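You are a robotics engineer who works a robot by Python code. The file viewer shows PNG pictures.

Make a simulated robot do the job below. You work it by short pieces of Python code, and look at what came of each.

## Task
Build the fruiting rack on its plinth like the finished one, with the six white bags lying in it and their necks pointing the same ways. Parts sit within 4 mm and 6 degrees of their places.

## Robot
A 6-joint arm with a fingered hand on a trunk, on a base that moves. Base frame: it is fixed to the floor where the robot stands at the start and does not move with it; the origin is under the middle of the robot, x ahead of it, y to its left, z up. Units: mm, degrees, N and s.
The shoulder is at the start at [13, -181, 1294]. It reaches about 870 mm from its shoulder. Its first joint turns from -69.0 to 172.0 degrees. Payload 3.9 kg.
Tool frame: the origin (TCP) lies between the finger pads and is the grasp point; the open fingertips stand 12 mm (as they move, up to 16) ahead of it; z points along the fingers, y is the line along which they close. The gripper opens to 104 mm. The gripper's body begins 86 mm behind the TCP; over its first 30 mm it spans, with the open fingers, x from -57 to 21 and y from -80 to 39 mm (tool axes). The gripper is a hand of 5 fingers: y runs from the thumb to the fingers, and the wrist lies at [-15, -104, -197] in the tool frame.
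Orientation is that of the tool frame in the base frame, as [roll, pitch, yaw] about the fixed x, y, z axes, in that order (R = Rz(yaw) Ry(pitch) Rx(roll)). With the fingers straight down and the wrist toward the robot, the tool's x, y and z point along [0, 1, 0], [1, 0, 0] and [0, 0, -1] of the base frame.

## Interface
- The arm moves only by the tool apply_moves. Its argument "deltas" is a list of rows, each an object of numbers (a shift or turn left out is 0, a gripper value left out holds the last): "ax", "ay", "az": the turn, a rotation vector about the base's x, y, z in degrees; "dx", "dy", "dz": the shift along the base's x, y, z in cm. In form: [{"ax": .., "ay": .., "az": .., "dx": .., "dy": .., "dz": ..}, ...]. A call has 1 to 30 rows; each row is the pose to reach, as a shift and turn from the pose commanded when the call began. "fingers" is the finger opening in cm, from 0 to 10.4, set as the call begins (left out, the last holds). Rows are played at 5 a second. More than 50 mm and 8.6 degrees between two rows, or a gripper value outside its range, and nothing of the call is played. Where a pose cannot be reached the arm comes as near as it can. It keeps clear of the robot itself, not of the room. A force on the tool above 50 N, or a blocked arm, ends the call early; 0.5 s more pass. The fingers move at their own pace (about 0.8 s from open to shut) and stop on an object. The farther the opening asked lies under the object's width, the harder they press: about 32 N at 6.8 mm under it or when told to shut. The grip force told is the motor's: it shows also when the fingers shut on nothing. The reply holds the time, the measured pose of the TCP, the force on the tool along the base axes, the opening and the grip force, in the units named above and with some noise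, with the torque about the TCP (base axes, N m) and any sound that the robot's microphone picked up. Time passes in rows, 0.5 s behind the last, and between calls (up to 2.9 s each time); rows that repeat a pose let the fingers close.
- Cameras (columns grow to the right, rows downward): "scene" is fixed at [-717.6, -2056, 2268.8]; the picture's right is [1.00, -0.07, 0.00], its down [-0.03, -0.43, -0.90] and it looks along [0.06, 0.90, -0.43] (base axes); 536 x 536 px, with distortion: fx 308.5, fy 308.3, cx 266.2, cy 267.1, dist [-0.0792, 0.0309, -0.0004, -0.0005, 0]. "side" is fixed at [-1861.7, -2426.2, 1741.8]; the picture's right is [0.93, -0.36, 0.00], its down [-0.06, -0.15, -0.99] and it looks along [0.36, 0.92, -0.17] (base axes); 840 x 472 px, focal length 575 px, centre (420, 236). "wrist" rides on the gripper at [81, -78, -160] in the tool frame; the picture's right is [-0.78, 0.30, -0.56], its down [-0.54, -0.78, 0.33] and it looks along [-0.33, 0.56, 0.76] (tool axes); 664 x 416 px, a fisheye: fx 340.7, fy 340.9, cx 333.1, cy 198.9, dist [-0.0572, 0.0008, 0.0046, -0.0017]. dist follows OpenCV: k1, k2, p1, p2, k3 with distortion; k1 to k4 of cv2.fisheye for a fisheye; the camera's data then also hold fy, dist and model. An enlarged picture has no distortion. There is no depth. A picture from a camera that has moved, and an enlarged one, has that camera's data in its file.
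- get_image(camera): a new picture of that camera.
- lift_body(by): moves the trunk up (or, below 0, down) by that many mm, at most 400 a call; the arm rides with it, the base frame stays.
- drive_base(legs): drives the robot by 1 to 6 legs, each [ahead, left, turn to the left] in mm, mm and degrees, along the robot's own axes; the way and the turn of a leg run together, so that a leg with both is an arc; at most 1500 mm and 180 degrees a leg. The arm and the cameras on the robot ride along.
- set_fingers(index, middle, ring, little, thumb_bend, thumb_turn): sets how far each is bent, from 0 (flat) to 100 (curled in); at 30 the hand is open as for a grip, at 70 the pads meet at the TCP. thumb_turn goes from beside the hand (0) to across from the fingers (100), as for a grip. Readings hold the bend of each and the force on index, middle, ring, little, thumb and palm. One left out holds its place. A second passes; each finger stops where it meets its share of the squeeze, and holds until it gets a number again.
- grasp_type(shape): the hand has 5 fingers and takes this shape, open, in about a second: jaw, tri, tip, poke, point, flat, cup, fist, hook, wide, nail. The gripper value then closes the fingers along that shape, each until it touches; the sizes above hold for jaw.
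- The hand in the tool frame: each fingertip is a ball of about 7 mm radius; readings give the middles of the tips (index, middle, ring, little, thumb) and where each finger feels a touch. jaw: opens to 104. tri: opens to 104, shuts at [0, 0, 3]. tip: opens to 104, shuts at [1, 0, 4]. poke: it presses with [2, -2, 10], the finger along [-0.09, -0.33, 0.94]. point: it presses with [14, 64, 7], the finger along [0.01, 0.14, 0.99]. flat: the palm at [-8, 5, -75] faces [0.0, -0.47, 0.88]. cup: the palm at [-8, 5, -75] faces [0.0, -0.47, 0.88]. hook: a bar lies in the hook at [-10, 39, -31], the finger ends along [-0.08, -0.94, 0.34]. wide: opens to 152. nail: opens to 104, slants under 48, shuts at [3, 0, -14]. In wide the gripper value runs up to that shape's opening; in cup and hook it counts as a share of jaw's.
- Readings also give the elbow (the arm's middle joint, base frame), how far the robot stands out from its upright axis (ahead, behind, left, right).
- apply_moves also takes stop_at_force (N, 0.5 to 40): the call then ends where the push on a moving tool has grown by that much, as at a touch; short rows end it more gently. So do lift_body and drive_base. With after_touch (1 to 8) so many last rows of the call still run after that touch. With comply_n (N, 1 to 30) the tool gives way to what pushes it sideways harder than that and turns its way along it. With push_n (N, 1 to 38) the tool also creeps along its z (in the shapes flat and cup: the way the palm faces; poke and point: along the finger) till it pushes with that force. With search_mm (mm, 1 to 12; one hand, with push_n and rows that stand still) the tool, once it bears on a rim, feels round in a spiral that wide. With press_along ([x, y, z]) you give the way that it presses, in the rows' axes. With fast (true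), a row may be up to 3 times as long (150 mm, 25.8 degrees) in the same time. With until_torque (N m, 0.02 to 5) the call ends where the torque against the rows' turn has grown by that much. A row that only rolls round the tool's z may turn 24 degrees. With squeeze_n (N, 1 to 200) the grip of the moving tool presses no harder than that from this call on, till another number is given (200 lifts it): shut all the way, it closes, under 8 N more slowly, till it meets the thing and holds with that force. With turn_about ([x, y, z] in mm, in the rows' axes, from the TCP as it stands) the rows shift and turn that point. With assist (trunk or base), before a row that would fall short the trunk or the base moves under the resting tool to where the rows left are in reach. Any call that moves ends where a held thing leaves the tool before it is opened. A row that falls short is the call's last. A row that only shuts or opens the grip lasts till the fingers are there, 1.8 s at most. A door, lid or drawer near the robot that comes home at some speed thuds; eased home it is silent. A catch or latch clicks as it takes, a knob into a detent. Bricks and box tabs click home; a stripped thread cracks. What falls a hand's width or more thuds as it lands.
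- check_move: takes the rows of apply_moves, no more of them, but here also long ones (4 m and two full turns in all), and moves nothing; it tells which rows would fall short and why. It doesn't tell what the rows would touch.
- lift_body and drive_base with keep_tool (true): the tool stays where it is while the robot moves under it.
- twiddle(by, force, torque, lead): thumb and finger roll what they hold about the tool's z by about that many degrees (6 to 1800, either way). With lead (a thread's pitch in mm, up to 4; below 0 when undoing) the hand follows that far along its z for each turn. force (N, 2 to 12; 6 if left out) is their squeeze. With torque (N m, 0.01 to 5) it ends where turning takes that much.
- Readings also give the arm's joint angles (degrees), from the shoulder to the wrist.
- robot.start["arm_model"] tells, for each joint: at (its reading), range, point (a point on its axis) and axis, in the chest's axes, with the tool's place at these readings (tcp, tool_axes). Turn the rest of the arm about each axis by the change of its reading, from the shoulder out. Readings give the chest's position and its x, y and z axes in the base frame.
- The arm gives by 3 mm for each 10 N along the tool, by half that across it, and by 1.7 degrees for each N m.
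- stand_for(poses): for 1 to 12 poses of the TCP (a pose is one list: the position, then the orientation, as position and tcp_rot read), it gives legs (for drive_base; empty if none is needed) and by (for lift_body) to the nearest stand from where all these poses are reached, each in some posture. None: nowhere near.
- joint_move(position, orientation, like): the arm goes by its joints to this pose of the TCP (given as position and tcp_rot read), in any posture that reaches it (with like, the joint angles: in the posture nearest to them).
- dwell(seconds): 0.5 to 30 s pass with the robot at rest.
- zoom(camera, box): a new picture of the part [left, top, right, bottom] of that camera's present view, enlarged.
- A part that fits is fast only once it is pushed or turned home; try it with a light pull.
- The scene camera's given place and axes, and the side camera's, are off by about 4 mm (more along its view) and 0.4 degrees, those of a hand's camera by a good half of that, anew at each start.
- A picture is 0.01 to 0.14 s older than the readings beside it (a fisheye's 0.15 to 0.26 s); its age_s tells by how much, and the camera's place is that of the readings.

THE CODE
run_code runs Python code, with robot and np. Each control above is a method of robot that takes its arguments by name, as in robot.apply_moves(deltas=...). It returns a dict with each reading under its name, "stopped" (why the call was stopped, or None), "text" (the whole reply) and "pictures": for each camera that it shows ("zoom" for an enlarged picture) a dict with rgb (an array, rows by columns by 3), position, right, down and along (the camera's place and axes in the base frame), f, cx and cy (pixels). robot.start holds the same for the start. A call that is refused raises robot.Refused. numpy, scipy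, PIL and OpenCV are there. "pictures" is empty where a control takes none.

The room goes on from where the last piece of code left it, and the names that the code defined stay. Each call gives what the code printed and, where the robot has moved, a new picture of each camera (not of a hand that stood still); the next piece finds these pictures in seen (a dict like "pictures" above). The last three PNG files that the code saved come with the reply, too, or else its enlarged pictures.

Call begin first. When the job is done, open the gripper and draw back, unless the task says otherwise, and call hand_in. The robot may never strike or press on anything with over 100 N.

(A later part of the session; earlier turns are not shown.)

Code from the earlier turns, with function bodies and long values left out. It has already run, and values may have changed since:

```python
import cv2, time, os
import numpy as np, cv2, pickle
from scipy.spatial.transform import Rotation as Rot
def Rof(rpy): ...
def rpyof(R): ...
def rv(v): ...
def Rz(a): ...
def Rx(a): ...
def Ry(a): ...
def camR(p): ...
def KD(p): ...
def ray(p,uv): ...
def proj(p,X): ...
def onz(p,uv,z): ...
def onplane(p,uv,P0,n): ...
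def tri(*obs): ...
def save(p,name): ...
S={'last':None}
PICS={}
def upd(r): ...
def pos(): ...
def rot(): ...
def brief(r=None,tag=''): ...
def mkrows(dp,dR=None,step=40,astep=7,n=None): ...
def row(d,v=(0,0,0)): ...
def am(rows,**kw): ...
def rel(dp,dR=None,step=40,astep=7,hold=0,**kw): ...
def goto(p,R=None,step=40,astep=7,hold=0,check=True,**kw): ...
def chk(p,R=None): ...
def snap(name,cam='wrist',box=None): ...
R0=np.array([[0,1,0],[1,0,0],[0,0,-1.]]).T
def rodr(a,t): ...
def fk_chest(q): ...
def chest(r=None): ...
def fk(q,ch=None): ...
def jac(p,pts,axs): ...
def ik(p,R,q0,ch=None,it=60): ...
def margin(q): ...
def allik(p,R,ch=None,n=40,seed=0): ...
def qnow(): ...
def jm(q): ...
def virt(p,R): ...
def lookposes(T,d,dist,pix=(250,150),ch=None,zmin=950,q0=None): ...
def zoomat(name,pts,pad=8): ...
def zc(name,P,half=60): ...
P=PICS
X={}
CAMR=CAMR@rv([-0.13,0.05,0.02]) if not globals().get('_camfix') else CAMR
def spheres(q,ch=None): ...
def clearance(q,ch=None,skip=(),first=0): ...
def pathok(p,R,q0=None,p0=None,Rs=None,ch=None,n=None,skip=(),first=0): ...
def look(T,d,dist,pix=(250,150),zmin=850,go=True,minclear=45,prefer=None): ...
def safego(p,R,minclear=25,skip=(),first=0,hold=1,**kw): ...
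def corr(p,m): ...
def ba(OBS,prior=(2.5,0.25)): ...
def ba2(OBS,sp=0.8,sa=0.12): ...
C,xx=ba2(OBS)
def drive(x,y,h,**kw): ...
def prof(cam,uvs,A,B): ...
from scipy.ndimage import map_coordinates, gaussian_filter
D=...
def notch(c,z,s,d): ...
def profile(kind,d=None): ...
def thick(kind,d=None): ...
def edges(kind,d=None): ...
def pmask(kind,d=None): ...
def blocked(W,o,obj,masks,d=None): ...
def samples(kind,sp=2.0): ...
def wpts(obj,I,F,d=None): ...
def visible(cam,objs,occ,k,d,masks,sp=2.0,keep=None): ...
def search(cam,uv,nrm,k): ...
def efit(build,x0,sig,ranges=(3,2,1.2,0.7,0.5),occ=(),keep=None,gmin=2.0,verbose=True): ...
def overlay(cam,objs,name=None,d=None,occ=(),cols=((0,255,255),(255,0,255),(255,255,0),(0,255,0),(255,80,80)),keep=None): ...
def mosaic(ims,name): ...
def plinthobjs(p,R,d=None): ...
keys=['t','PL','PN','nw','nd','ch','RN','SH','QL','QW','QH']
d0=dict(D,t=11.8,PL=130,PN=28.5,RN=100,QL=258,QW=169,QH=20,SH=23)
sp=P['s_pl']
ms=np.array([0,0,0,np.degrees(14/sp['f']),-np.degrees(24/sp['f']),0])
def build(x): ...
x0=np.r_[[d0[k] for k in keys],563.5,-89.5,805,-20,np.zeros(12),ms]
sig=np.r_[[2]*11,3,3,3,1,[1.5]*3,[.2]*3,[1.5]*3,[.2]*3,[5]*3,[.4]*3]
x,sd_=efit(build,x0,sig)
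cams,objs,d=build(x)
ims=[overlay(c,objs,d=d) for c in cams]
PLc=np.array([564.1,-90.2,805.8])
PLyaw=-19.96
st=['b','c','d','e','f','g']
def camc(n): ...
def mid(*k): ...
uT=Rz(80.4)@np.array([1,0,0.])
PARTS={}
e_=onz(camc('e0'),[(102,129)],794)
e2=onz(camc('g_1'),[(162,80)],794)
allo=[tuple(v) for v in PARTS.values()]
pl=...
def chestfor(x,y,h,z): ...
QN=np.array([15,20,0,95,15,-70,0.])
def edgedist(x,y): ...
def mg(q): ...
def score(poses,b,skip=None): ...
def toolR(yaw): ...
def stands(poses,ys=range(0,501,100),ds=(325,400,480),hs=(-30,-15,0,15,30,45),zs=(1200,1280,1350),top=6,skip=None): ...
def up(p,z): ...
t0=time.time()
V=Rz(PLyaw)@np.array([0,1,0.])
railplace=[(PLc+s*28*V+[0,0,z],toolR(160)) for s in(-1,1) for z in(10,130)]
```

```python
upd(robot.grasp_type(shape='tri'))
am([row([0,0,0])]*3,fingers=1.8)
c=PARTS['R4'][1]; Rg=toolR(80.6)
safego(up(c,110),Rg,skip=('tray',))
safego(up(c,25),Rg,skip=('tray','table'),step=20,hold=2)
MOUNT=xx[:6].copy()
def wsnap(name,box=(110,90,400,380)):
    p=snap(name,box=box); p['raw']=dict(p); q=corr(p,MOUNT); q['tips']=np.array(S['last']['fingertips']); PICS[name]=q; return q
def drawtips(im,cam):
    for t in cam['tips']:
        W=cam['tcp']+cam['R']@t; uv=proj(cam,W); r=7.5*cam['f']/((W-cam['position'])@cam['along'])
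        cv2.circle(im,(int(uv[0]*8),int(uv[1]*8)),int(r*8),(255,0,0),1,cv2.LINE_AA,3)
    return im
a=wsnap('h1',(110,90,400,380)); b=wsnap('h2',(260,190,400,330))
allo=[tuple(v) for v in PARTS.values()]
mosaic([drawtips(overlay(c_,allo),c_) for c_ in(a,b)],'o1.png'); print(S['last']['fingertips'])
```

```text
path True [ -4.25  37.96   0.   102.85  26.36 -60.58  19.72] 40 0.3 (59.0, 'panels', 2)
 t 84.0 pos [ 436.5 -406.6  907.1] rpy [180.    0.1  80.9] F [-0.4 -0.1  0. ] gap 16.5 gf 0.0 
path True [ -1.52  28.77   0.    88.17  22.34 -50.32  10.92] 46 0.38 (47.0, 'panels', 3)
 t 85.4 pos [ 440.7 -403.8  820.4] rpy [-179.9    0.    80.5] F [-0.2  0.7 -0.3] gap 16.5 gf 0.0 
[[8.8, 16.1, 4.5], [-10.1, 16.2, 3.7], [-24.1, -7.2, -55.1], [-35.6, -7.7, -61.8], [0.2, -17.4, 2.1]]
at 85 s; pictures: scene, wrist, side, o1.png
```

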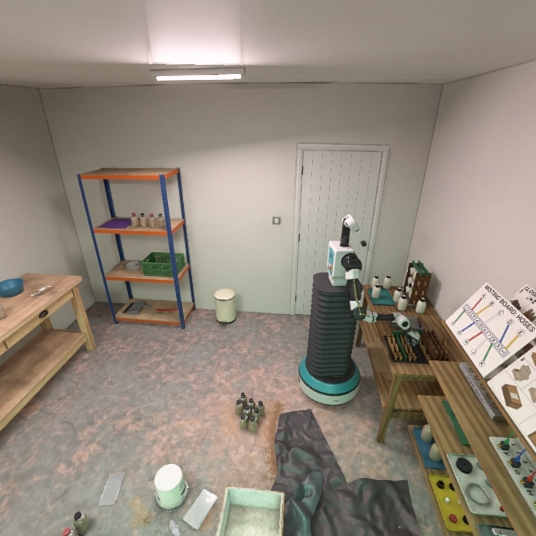

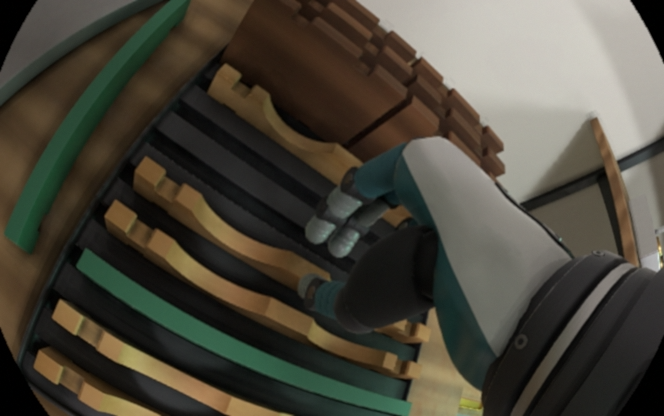

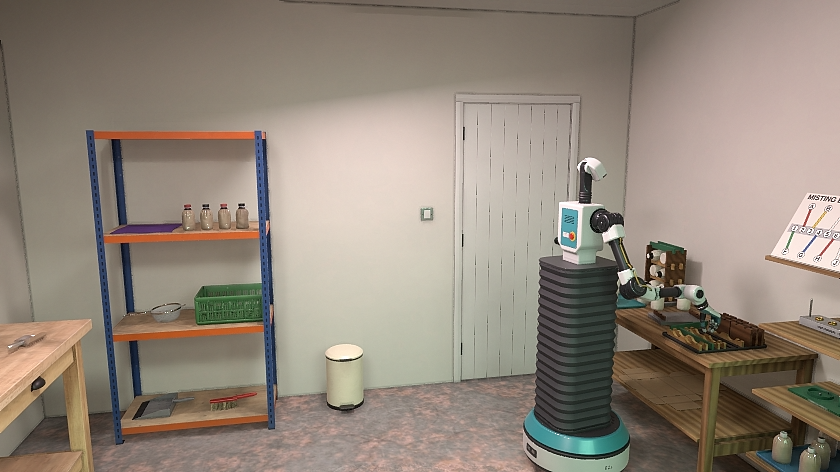

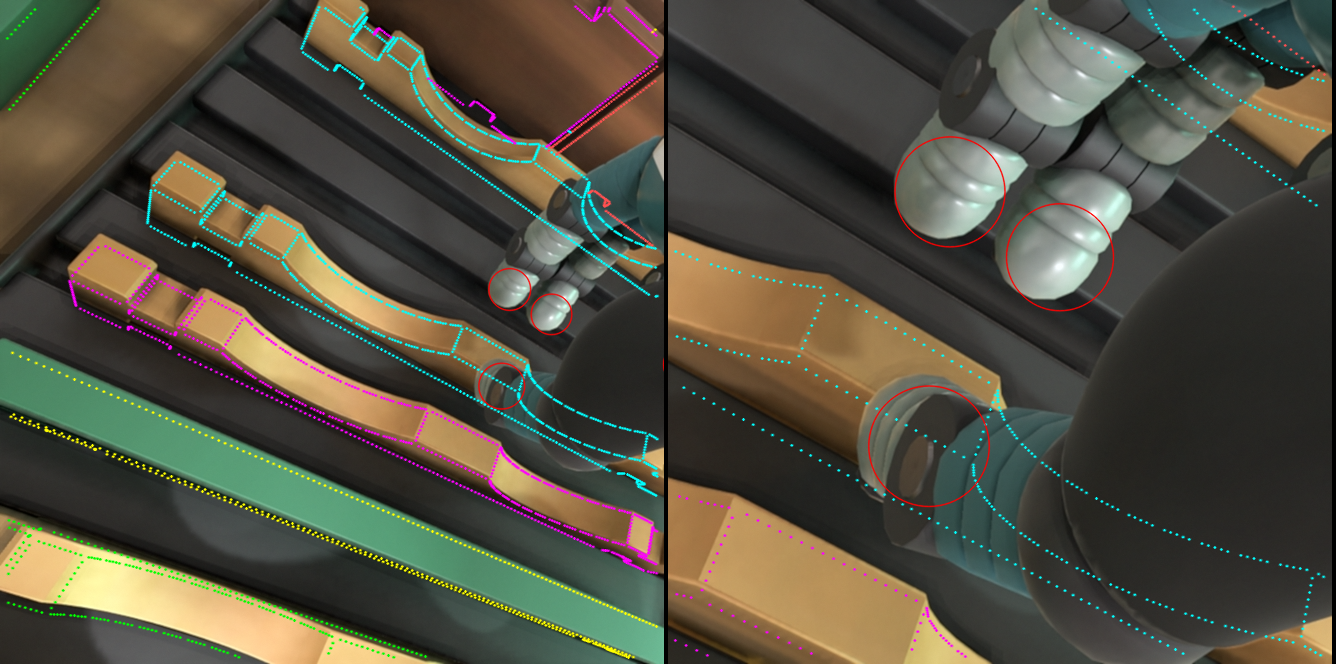

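```python
tf = r'''
_seen={}
for n,p in PICS.items():
    if p.get('cam')=='wrist':
        p=p.get('raw',p); _seen[tuple(p['tcp'])]=(p['R'].T@(p['position']-p['tcp']),Rot.from_matrix(CAMR.T@p['R'].T@camR(p)).as_rotvec(degrees=True))
_a=np.array([np.r_[v[0],v[1]] for v in _seen.values()]); print(len(_a),_a.mean(0),_a.std(0))
CAMT=np.array([81,-78.3,-160.1]); CAMR=CAMR@rv(_a.mean(0)[3:])
HP=np.array([(296,272),(300,232),(312,205),(330,185),(345,165),(403,140),(420,133),(448,136),(664,280),(664,416),(478,416),(440,360),(430,318),(352,340),(298,308)])
HM=np.zeros((416,664),np.uint8); cv2.fillPoly(HM,[HP.astype(np.int32)],1)
def handfree(W,p,R,mask=None):
    uv=proj(virt(p,R),W); i=np.clip(uv[:,0].round().astype(int),0,663); j=np.clip(uv[:,1].round().astype(int),0,415)
    return (HM if mask is None else mask)[j,i]==0
def wcam(p,m=None):
    """camera rebuilt from the TCP reading and the calibrated mount"""
    p=p.get('raw',p); v=virt(p['tcp'],p['R']); q=dict(p)
    for k in('position','right','down','along'): q[k]=v[k]
    if 'g' not in p: p['g']=gaussian_filter(np.sqrt(p['rgb'].astype(float)*255),(0.8,0.8,0))
    q['g']=p['g']; return corr(q,MOUNT if m is None else m)
def wsnap(name,box=(110,90,400,380)):
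    p=snap(name,box=box); p['tips']=np.array(S['last']['fingertips']); return wcam(p)
def keepf(zmin=None):
    def k(obj,W,cam):
        ok=handfree(W,cam['tcp'],cam['R']) if cam.get('cam')=='wrist' else np.ones(len(W),bool)
        if zmin is not None: ok&=W[:,2]>zmin
        return ok
    return k
def moved(obj,x,about=None):
    c=obj[1] if about is None else about; Rr=obj[2]@rv(x[3:6])@obj[2].T
    return (obj[0],c+Rr@(obj[1]-c)+obj[2]@x[:3],Rr@obj[2])
def fitone(cams,obj,occ=(),sig=(3,3,3,1.5,0.4,1.5),zmin=None,ranges=(3,2,1.2,0.7,0.5)):
    x,sd=efit(lambda x:(cams,[moved(obj,x)],D),np.zeros(6),sig,occ=occ,keep=keepf(zmin),ranges=ranges)
    o=moved(obj,x); print('  d',x,'sd',sd); return o
def intool(o,cam=None):
    p,R=(pos(),rot()) if cam is None else (cam['tcp'],cam['R'])
    Rt=R.T@o[2]; F=np.diag([1,-1,-1.]) if Rt[0,0]>0 else np.diag([-1,1,-1.])
    return R.T@(o[1]-p),Rot.from_matrix(Rt@F).as_rotvec(degrees=True)
'''
open('/workdir/tf.py','w').write(tf); exec(tf)
P['h1']['raw']['tips']=P['h1']['tips'];P['h2']['raw']['tips']=P['h2']['tips']
MOUNT=np.zeros(6)
a=wcam(P['h1']); b=wcam(P['h2'])
oth=lambda k:[tuple(v) for n,v in PARTS.items() if n!=k]
o4=fitone([a],tuple(PARTS['R4']),oth('R4'),zmin=776); print(o4[1],rpyof(o4[2]),intool(o4))
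o3=fitone([a],tuple(PARTS['R3']),oth('R3'),zmin=776); print(o3[1],rpyof(o3[2]),intool(o3))
mosaic([drawtips(overlay(c_,[o4,o3],keep=keepf(776)),c_) for c_ in(a,b)],'o1.png')
```

```text
13 [  80.68  -78.41 -159.76    0.02   -0.      0.04] [0.81 0.87 1.09 0.05 0.09 0.09]
  fit n 165 med|e| 0.09 inl 0.94
  d [ 1.2  -0.09  1.82 -1.11 -0.15 -0.19] sd [0.1  0.29 0.84 0.42 0.33 0.13]
[ 437.99 -404.62  798.82] [-1.11 -0.15 80.42] (array([-1.26, -2.5 , 21.58]), array([-1.21,  0.15,  0.09]))
  fit n 298 med|e| 0.14 inl 0.93
  d [ 1.62 -0.53  0.43 -0.97 -0.44 -0.25] sd [0.09 0.07 0.19 0.26 0.16 0.04]
[ 406.56 -399.08  797.43] [-0.97 -0.45 80.35] (array([ -0.98, -34.42,  23.03]), array([-1.07,  0.45,  0.15]))
at 85 s; pictures: o1.png
```

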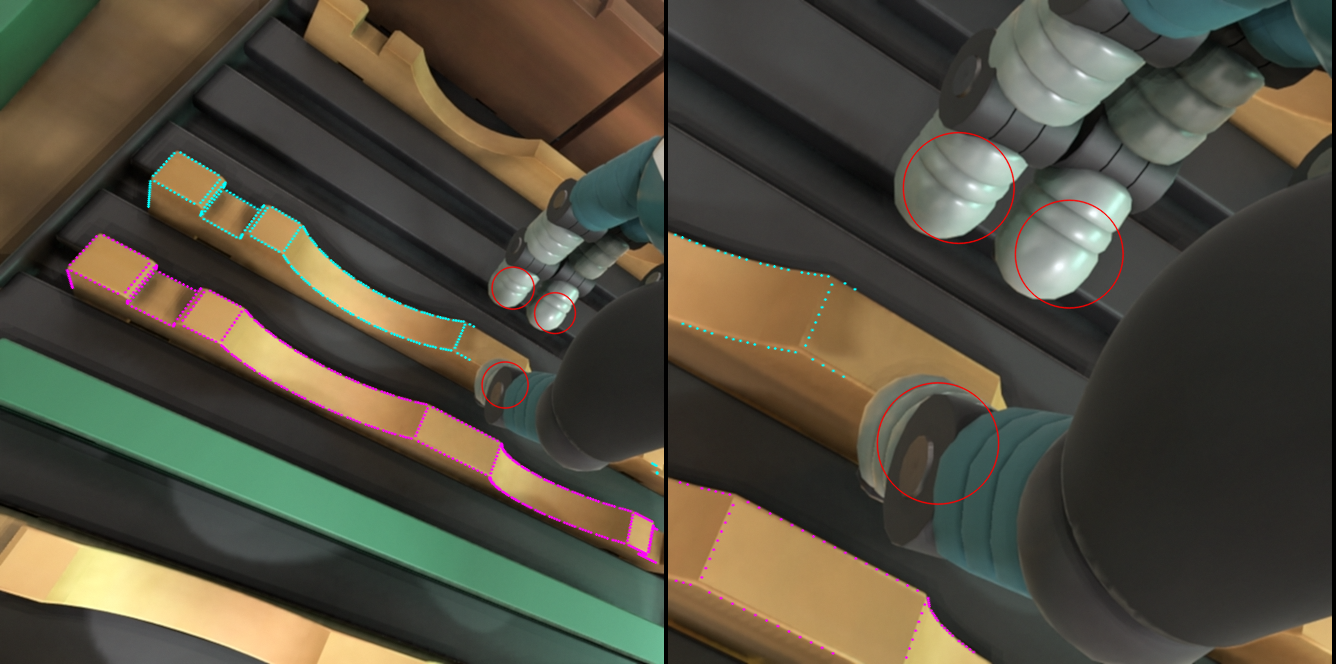

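```python
MOUNT=np.array([1.9,0.5,-1.0,0,0,0])
a=wcam(P['h1']); o4=fitone([a],o4,oth('R4'),zmin=776); t_,r_=intool(o4); print(t_,r_)
brief(rel(rot()@[t_[0],t_[1]+0.7,8],hold=2))
a=wsnap('h3'); o4=fitone([a],o4,oth('R4'),zmin=776); t_,r_=intool(o4); print(t_,r_)
brief(rel(rot()@[0,0,t_[2]+4],step=3,stop_at_force=3))
a=wsnap('h4'); b=wsnap('h5',(260,190,400,330)); o4=fitone([a],o4,oth('R4'),zmin=776); print(intool(o4))
mosaic([drawtips(overlay(c_,[o4],keep=keepf(776)),c_) for c_ in(a,b)],'o1.png'); print(S['last']['text'])
```

```text
fit n 172 med|e| 0.09 inl 0.90
  d [-1.37  0.24  0.97 -0.32 -0.24  0.  ] sd [0.1  0.27 0.79 0.37 0.31 0.12]
[-2.63 -2.76 20.62] [-1.53  0.4   0.08]
 t 86.1 pos [ 437.3 -405.   812.9] rpy [180.    0.   80.5] F [0.1 0.7 0. ] gap 16.5 gf 0.0 
  fit n 166 med|e| 0.09 inl 0.92
  d [0.87 0.91 0.38 0.3  0.03 0.29] sd [0.11 0.28 0.87 0.45 0.33 0.13]
[-0.02 -0.56 12.75] [-1.13  0.36 -0.21]
 t 87.7 pos [ 437.1 -405.2  796.6] rpy [-179.9    0.    80.5] F [-0.4 -0.2 -0.5] gap 16.5 gf 0.1 
  fit n 155 med|e| 0.09 inl 0.97
  d [-0.04  0.24 -1.14  0.14  0.08  0.08] sd [0.11 0.32 0.85 0.51 0.34 0.15]
(array([ 0.17, -0.61, -2.41]), array([-1.09,  0.28, -0.29]))
clock: 87.7
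position: [437.1, -405.2, 796.6]
tcp_rot: [-179.9, 0.0, 80.5]
force: [-0.4, -0.2, -0.5]
torque: [-0.02, 0.0, -0.01]
finger_gap: 16.5
finger_force: 0.1
shape: tri
bend: [63.0, 63.0, 95.0, 96.0, 63.0, 100.0]
finger forces: [0.1, 0.0, 0.1, 0.1, 0.1, 0.0]
fingertips: [[8.8, 16.1, 4.5], [-10.1, 16.2, 3.7], [-24.1, -7.2, -55.1], [-35.6, -7.7, -61.8], [0.2, -17.4, 2.1]]
joint angles: [-0.6, 26.2, 0.0, 83.9, 20.8, -47.3, 9.0]
elbow: [37.5, -311.2, 1048.0]
joints allow a turn about the tool's z of: [130.0, -80.0]
trunk travel left (down, up): [-449.0, 9.0]
robot x, y, heading: [-0.2, 18.1, -0.0]
stands out: [491.0, 284.0, 284.0, 487.0]
chest position: [-29.2, 12.7, 1344.2]
chest axes: [[1.0, -0.002, -0.0006], [0.002, 1.0, 0.0032], [0.0006, -0.0032, 1.0]]
at 88 s; pictures: scene, wrist, side, o1.png
```

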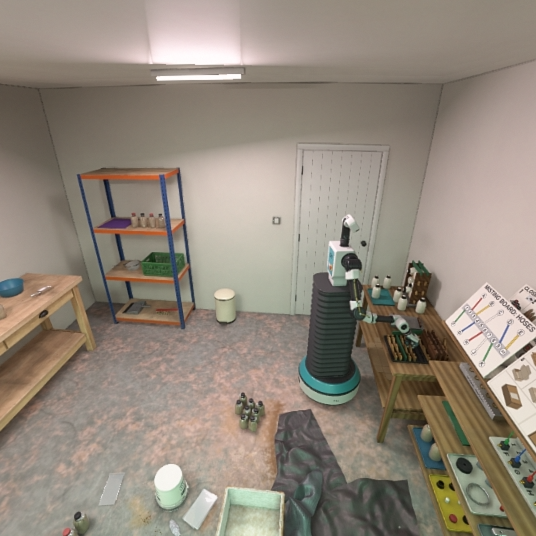

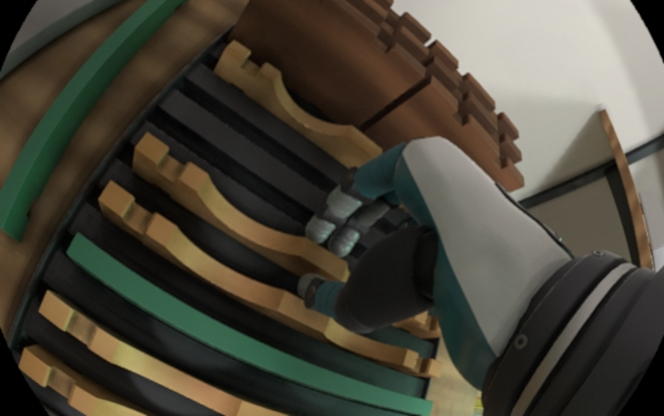

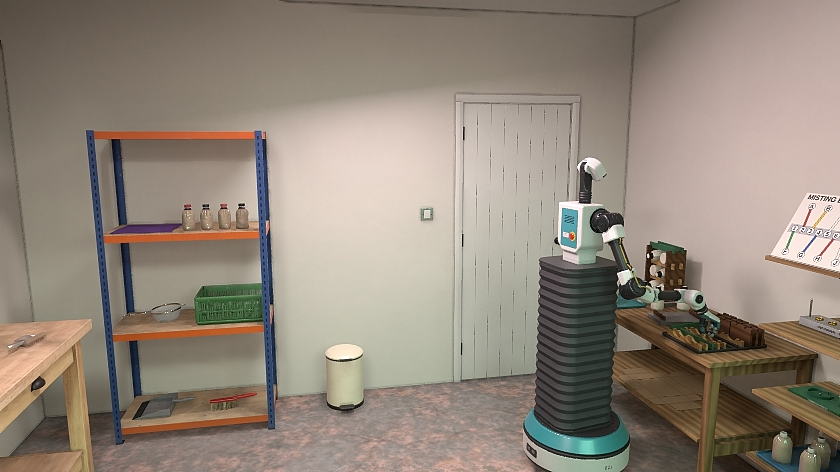

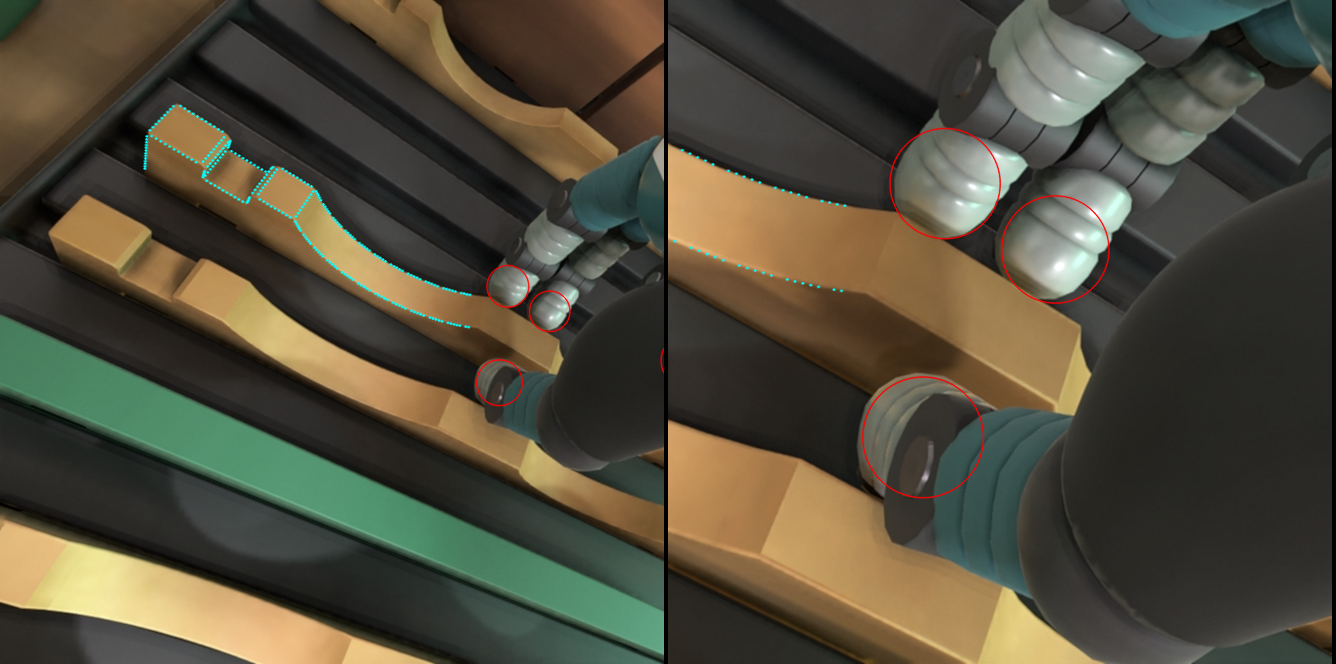

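```python
brief(rel([0,0,-4],step=2,stop_at_force=2.5))
r=am([row([0,0,0])]*5,fingers=0,squeeze_n=20); brief(r); print(r['text'])
```

```text
t 88.5 pos [ 437.7 -406.4  792.4] rpy [-179.9    0.    80.5] F [-0.3 -0.4 -0.7] gap 16.5 gf 0.0 
 t 90.1 pos [ 438.1 -406.3  792.4] rpy [-179.9    0.    80.5] F [1.8 0.7 0.3] gap 6.8 gf 19.7 
   > touch: [[7.9, 6.1, 4.0], [-7.6, 5.8, 4.5], -, -, [0.4, -5.9, 2.1]]
clock: 90.1
position: [438.1, -406.3, 792.4]
tcp_rot: [-179.9, 0.0, 80.5]
force: [1.8, 0.7, 0.3]
mean force: [0.72, 0.11, 0.3]
torque: [0.03, -0.02, 0.02]
finger_gap: 6.8
finger_force: 19.7
shape: tri
bend: [67.0, 68.0, 100.0, 100.0, 67.0, 100.0]
finger forces: [9.6, 9.8, 0.0, 0.0, 18.7, 0.1]
fingertips: [[8.0, 10.3, 3.8], [-7.7, 9.5, 3.7], [-24.5, -7.4, -63.5], [-36.2, -7.2, -69.1], [-0.3, -11.3, 2.1]]
touch: [[7.9, 6.1, 4.0], [-7.6, 5.8, 4.5], -, -, [0.4, -5.9, 2.1]]
joint angles: [-0.5, 25.9, 0.0, 83.0, 20.7, -46.6, 8.6]
elbow: [39.2, -310.3, 1046.8]
joints allow a turn about the tool's z of: [130.0, -80.0]
trunk travel left (down, up): [-449.0, 9.0]
robot x, y, heading: [-0.2, 18.1, -0.0]
stands out: [487.0, 284.0, 284.0, 487.0]
chest position: [-29.1, 12.6, 1344.2]
chest axes: [[1.0, -0.002, -0.0007], [0.002, 1.0, 0.0033], [0.0007, -0.0033, 1.0]]
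at 90 s; pictures: scene, wrist, side
```

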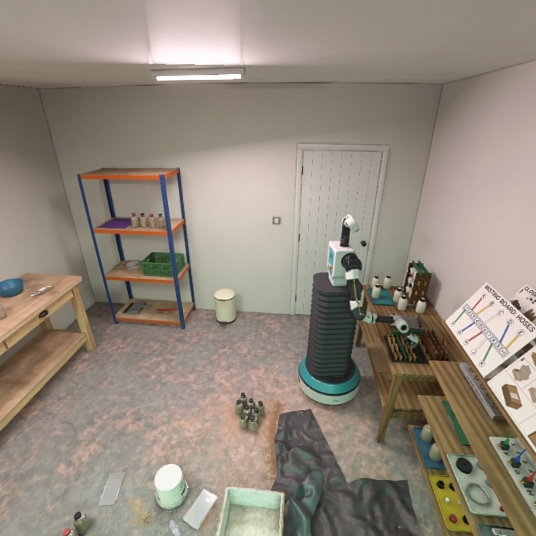

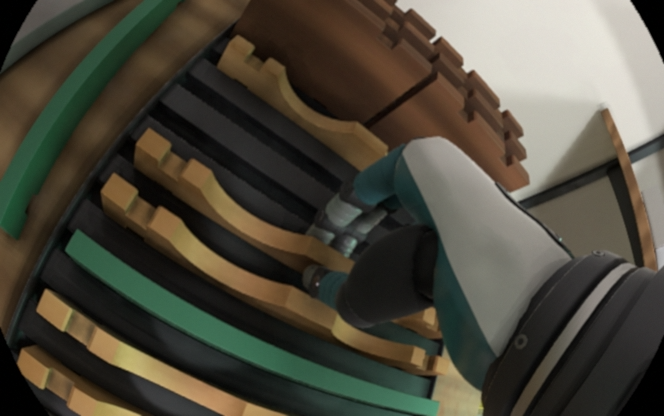

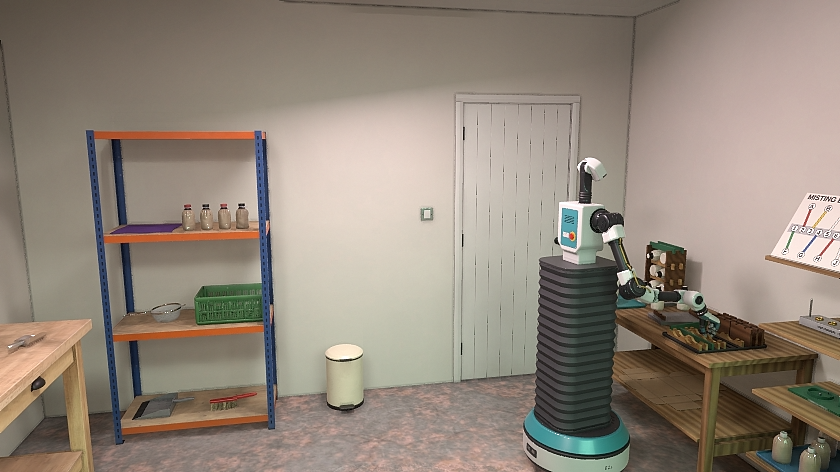

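```python
brief(rel([0,0,24],step=4))
brief(rel([0,0,110],step=20,hold=2))
def fromtool(kind,t,r=(0,0,0),cam=None):
    p,R=(pos(),rot()) if cam is None else (cam['tcp'],cam['R'])
    return (kind,p+R@np.array(t,float),R@rv(r)@np.diag([1,-1,-1.]))
a=wsnap('h6',(110,110,350,320))
oh=fitone([a],fromtool('rail',[0,0,-6.5]),sig=(3,2,3,4,2,2)); print(intool(oh))
keys=['RL','RH','cd','cw','cx','nd','nw']
def build(x):
    d=dict(D); d.update(zip(keys,x[6:])); return [a],[moved(oh,x[:6])],d
x,sd=efit(build,np.r_[np.zeros(6),[D[k] for k in keys]],[2,1,2,2,1,1]+[1.5]*len(keys),keep=keepf(),ranges=(1.5,1,0.7,0.5))
print(dict(zip(keys,x[6:].round(2))),sd); _,o_,d_=build(x); print(intool(o_[0]))
pp=proj(robot.start['pictures']['side'],pos()); s_=snap('s1','side',[pp[0]-36,pp[1]-20,pp[0]+36,pp[1]+20])
save(drawtips(overlay(a,o_,d=d_,keep=keepf()),a),'o1.png'); save(s_,'o2.png'); print(S['last']['text'])
```

```text
t 91.7 pos [ 438.1 -406.8  816.2] rpy [-179.9    0.    80.5] F [0.2 1.4 0.1] gap 6.8 gf 19.9 
   > touch: [[7.7, 6.6, 4.9], [-8.3, 5.6, 4.4], -, -, [-0.1, -5.8, 2.3]]
 t 93.4 pos [ 437.5 -406.3  925.6] rpy [-179.9    0.    80.5] F [ 0.1  0.8 -0.7] gap 6.8 gf 20.1 
   > touch: [[8.4, 5.5, 5.0], [-7.7, 6.0, 4.3], -, -, [0.0, -6.8, 2.2]]
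  fit n 191 med|e| 0.13 inl 0.88
  d [-0.34  0.29  2.77  2.12  1.47 -0.04] sd [0.11 0.43 0.93 0.35 0.36 0.17]
(array([-0.34, -0.29, -9.27]), array([ 2.12, -1.47,  0.04]))
  fit n 198 med|e| 0.06 inl 0.99
{'RL': np.float64(245.25), 'RH': np.float64(32.13), 'cd': np.float64(17.04), 'cw': np.float64(32.66), 'cx': np.float64(47.76), 'nd': np.float64(7.45), 'nw': np.float64(12.99)} [0.18 0.54 1.07 0.64 0.39 0.2  0.41 0.82 0.45 0.43 0.45 0.29 0.17]
(array([-0.04, -0.18, -7.16]), array([ 1.77, -1.68,  0.62]))
clock: 93.4
position: [437.5, -406.3, 925.6]
tcp_rot: [-179.9, 0.0, 80.5]
force: [0.1, 0.8, -0.7]
mean force: [0.1, 0.13, 0.21]
torque: [0.02, 0.0, 0.02]
finger_gap: 6.8
finger_force: 20.1
shape: tri
bend: [67.0, 68.0, 100.0, 100.0, 67.0, 100.0]
finger forces: [9.5, 9.4, 0.0, 0.0, 18.8, 0.1]
fingertips: [[8.0, 10.3, 3.8], [-7.7, 9.5, 3.7], [-25.0, -4.8, -65.2], [-37.0, -5.7, -70.0], [-0.3, -11.3, 2.1]]
touch: [[8.4, 5.5, 5.0], [-7.7, 6.0, 4.3], -, -, [0.0, -6.8, 2.2]]
joint angles: [-4.2, 39.6, 0.0, 106.4, 26.6, -63.8, 22.0]
elbow: [20.7, -376.1, 1088.8]
joints allow a turn about the tool's z of: [110.0, -110.0]
trunk travel left (down, up): [-449.0, 9.0]
robot x, y, heading: [-0.2, 18.1, -0.0]
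stands out: [486.0, 284.0, 284.0, 487.0]
chest position: [-29.3, 12.2, 1344.2]
chest axes: [[1.0, -0.002, -0.0006], [0.002, 1.0, 0.0036], [0.0006, -0.0036, 1.0]]
at 93 s; pictures: scene, wrist, side, o1.png, o2.png
```

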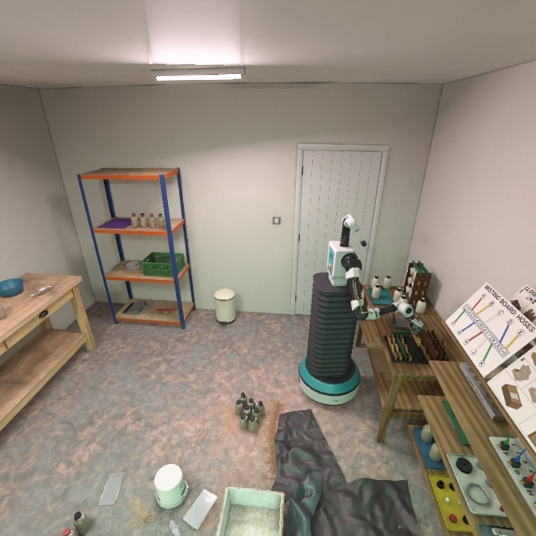

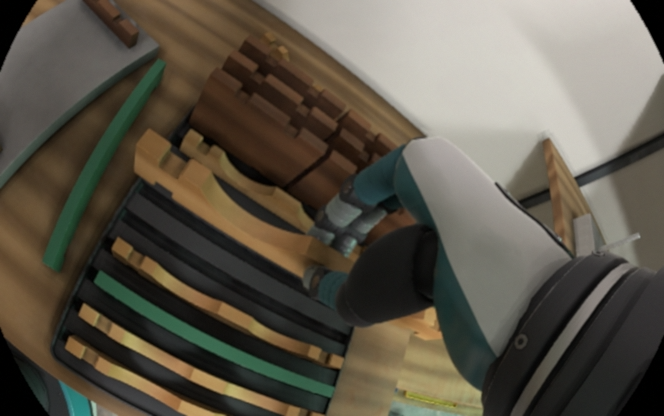

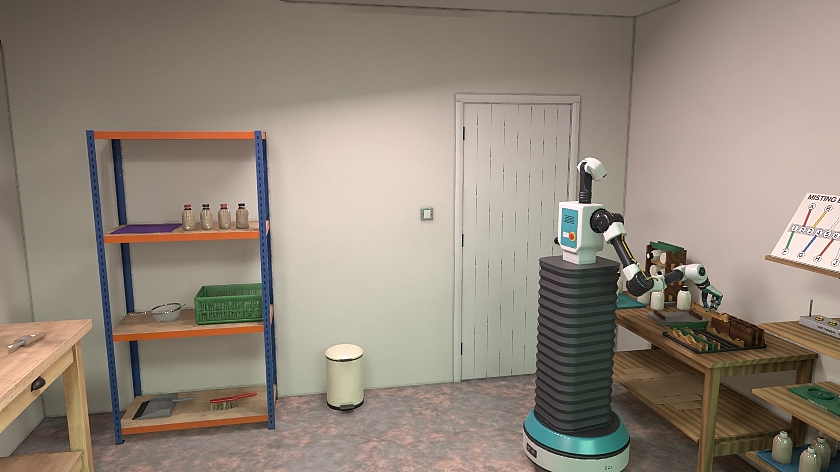

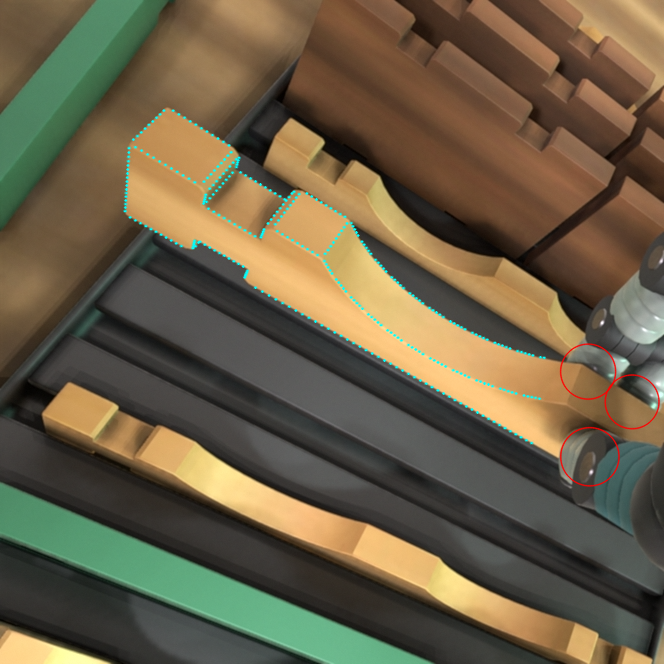

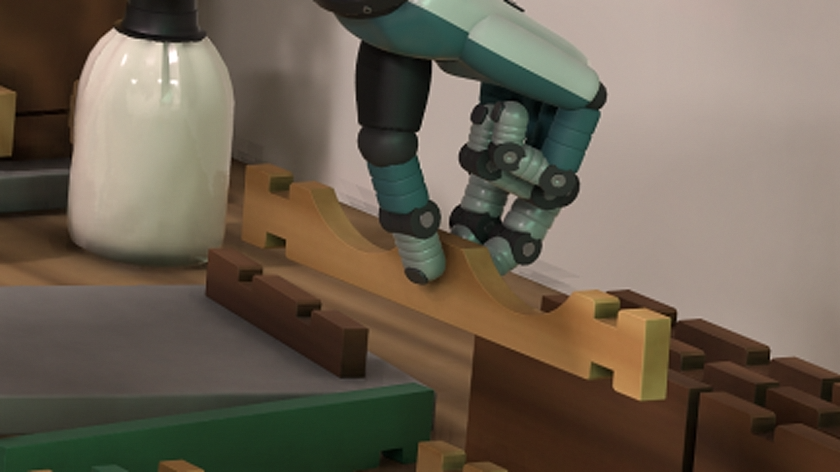

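```python
HP=np.array([(301,268),(325,270),(342,282),(350,262),(330,248),(304,234),(312,205),(330,185),(345,165),(403,140),(420,133),(448,136),(664,280),(664,416),(478,416),(455,385),(440,355),(433,330),(429,312),(410,317),(382,326),(355,331),(338,328),(328,312),(300,295)])
HM=np.zeros((416,664),np.uint8); cv2.fillPoly(HM,[HP.astype(np.int32)],1)
b=wsnap('h7',(370,280,460,360)); a=wsnap('h8',(115,110,375,310))
SIDEC=np.array([-0.09,3.3,-1.19,0.24,-0.16,0.1])
s_['g']=gaussian_filter(np.sqrt(s_['rgb'].astype(float)*255),(0.8,0.8,0))
def fingocc(p=None,R=None):
    p=pos() if p is None else p; R=rot() if R is None else R
    return [('sphere',p+R@np.array(c,float),np.eye(3),r) for c,r in [((0,-11,2),10),((0,-15,-8),11),((0,-20,-20),13),((0,-25,-35),14),((8,10,4),9),((-8,10,4),9),((8,16,-8),11),((-8,16,-8),11),((8,23,-20),12),((-8,23,-20),12),((-30,10,-50),22),((0,-35,-60),18)]]
s_['occ']=fingocc()
keys=['RL','RH','cd','cw','cx','nd','nw','t']
def build(x):
    d=dict(D); d.update(zip(keys,x[12:])); return [a,b,corr(s_,SIDEC+x[6:12])],[moved(oh,x[:6])],d
x,sd=efit(build,np.r_[np.zeros(12),[D[k] for k in keys]],[2,1,2,2,1,1]+[1,1,1,.05,.05,.05]+[1.5]*len(keys),keep=keepf(),ranges=(3,2,1.5,1,0.7,0.5))
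print(dict(zip(keys,x[12:].round(2))),sd,x[6:12]); c_,o_,d_=build(x); print(intool(o_[0]))
mosaic([overlay(c,o_,d=d_,keep=keepf()) for c in c_[:2]],'o1.png'); overlay(c_[2],o_,'o2.png',d=d_);
```

```text
fit n 646 med|e| 0.08 inl 0.95
{'RL': np.float64(244.9), 'RH': np.float64(33.65), 'cd': np.float64(17.75), 'cw': np.float64(32.59), 'cx': np.float64(48.04), 'nd': np.float64(7.87), 'nw': np.float64(12.79), 't': np.float64(11.37)} [0.06 0.12 0.21 0.17 0.04 0.03 0.94 0.93 0.94 0.02 0.02 0.04 0.21 0.08 0.1  0.14 0.1  0.09 0.12 0.08] [ 0.02 -0.15 -0.1   0.01 -0.   -0.01]
(array([-0.33, -0.56, -7.53]), array([ 0.38, -0.9 ,  0.33]))
at 93 s; pictures: o1.png, o2.png
```

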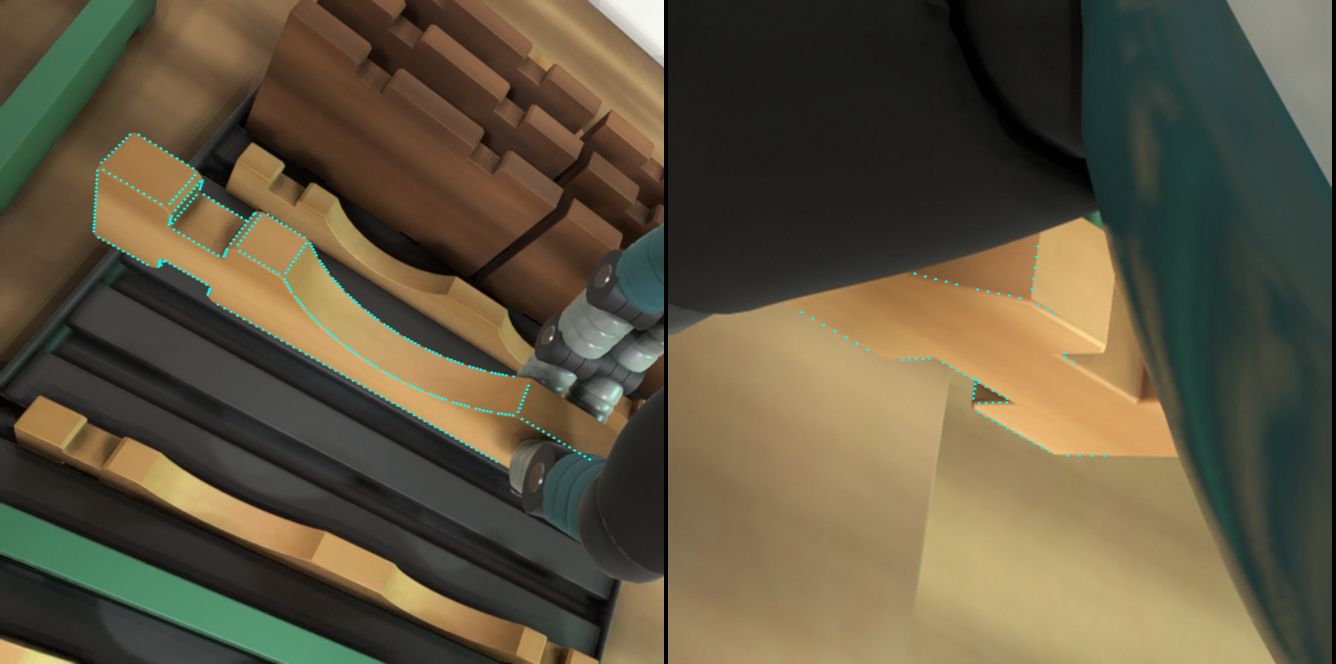

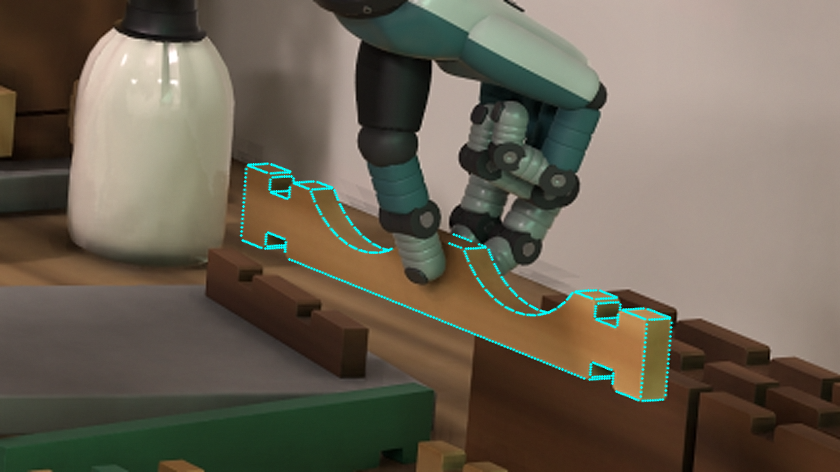

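```python
D.update(RL=244.9,RH=33.65,TH=33.65,cd=17.75,cw=32.6,nd=7.85,nw=12.8,t=11.5,PH=93.6)
HELD={'kind':'rail','t':np.array([-0.3,-0.5,-7.5]),'r':np.array([0.4,-0.9,0.3])}
def heldobj(cam=None): return fromtool(HELD['kind'],HELD['t'],HELD['r'],cam)
def toolfor(p,Rp):
    "tool pose that puts the held part at (p,Rp)"
    R=Rp@np.diag([1,-1,-1.])@rv(HELD['r']).T
    return np.array(p)-R@HELD['t'],R
brief(rel([0,0,35]))
drive(18,100,15)
tgt=(PLc+28*V+[0,0,18],Rz(PLyaw+180))
p_,R_=toolfor(up(tgt[0],110),tgt[1]); safego(p_,R_,step=30,astep=5)
p_,R_=toolfor(up(tgt[0],30),tgt[1]); safego(p_,R_,skip=('rack',),step=15,hold=2)
a=wsnap('p1',(105,110,375,330)); b=wsnap('p2',(360,270,470,380))
def ssnap(name,Pw,w=36):
    pp=proj(corr(robot.start['pictures']['side'],SIDEC),Pw); p=snap(name,'side',[pp[0]-w,pp[1]-w*0.56,pp[0]+w,pp[1]+w*0.56])
    p['g']=gaussian_filter(np.sqrt(p['rgb'].astype(float)*255),(0.8,0.8,0)); p['occ']=fingocc(); return corr(p,SIDEC)
s_=ssnap('s2',up(PLc,15))
objs=[heldobj()]+plinthobjs(PLc,Rz(PLyaw))
mosaic([overlay(c,objs,keep=keepf()) for c in (a,b)],'o1.png'); overlay(s_,objs,'o2.png');
```

```text
t 94.1 pos [ 436.5 -404.8  959.9] rpy [-179.9    0.    80.5] F [ 0.8  0.4 -1.1] gap 6.8 gf 19.5 
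   > touch: [[7.9, 6.3, 3.5], [-8.3, 6.1, 4.1], -, -, [0.5, -5.8, 1.8]]
 t 96.4 pos [ 549.1 -195.7  960.3] rpy [179.8   0.2  95.6] F [ 0.3 -0.2 -0.8] gap 6.8 gf 20.0 
   > touch: [[7.5, 5.5, 4.2], [-8.8, 5.9, 3.7], -, -, [-0.7, -5.8, 2.4]]
base [22.0, 96.7, 15.1]
path True [ 20.59  26.21   0.    88.24  56.84 -87.01 -51.39] 28 0.27 (90.0, 'bag2', 1)
 t 99.6 pos [575.3 -62.1 925.2] rpy [179.5  -1.  160.2] F [ 0.5 -0.2 -0.9] gap 5.9 gf 19.8 
   > touch: [[9.9, 5.7, 4.2], [-12.2, 5.3, 4.0], -, -, [0.1, -6.6, 2.5]]
path True [ 20.82  21.9    0.    74.76  53.86 -78.98 -62.09] 32 0.33 (62.0, 'table', 0)
 t 102.1 pos [573.3 -62.5 847.8] rpy [179.8  -0.6 160.3] F [ 0.4  0.3 -0.4] gap 5.4 gf 20.4 
   > touch: [[10.8, 5.9, 3.9], [-7.5, 5.2, 3.7], -, -, [1.6, -6.3, 3.7]]
at 102 s; pictures: scene, wrist, side, o1.png, o2.png
```

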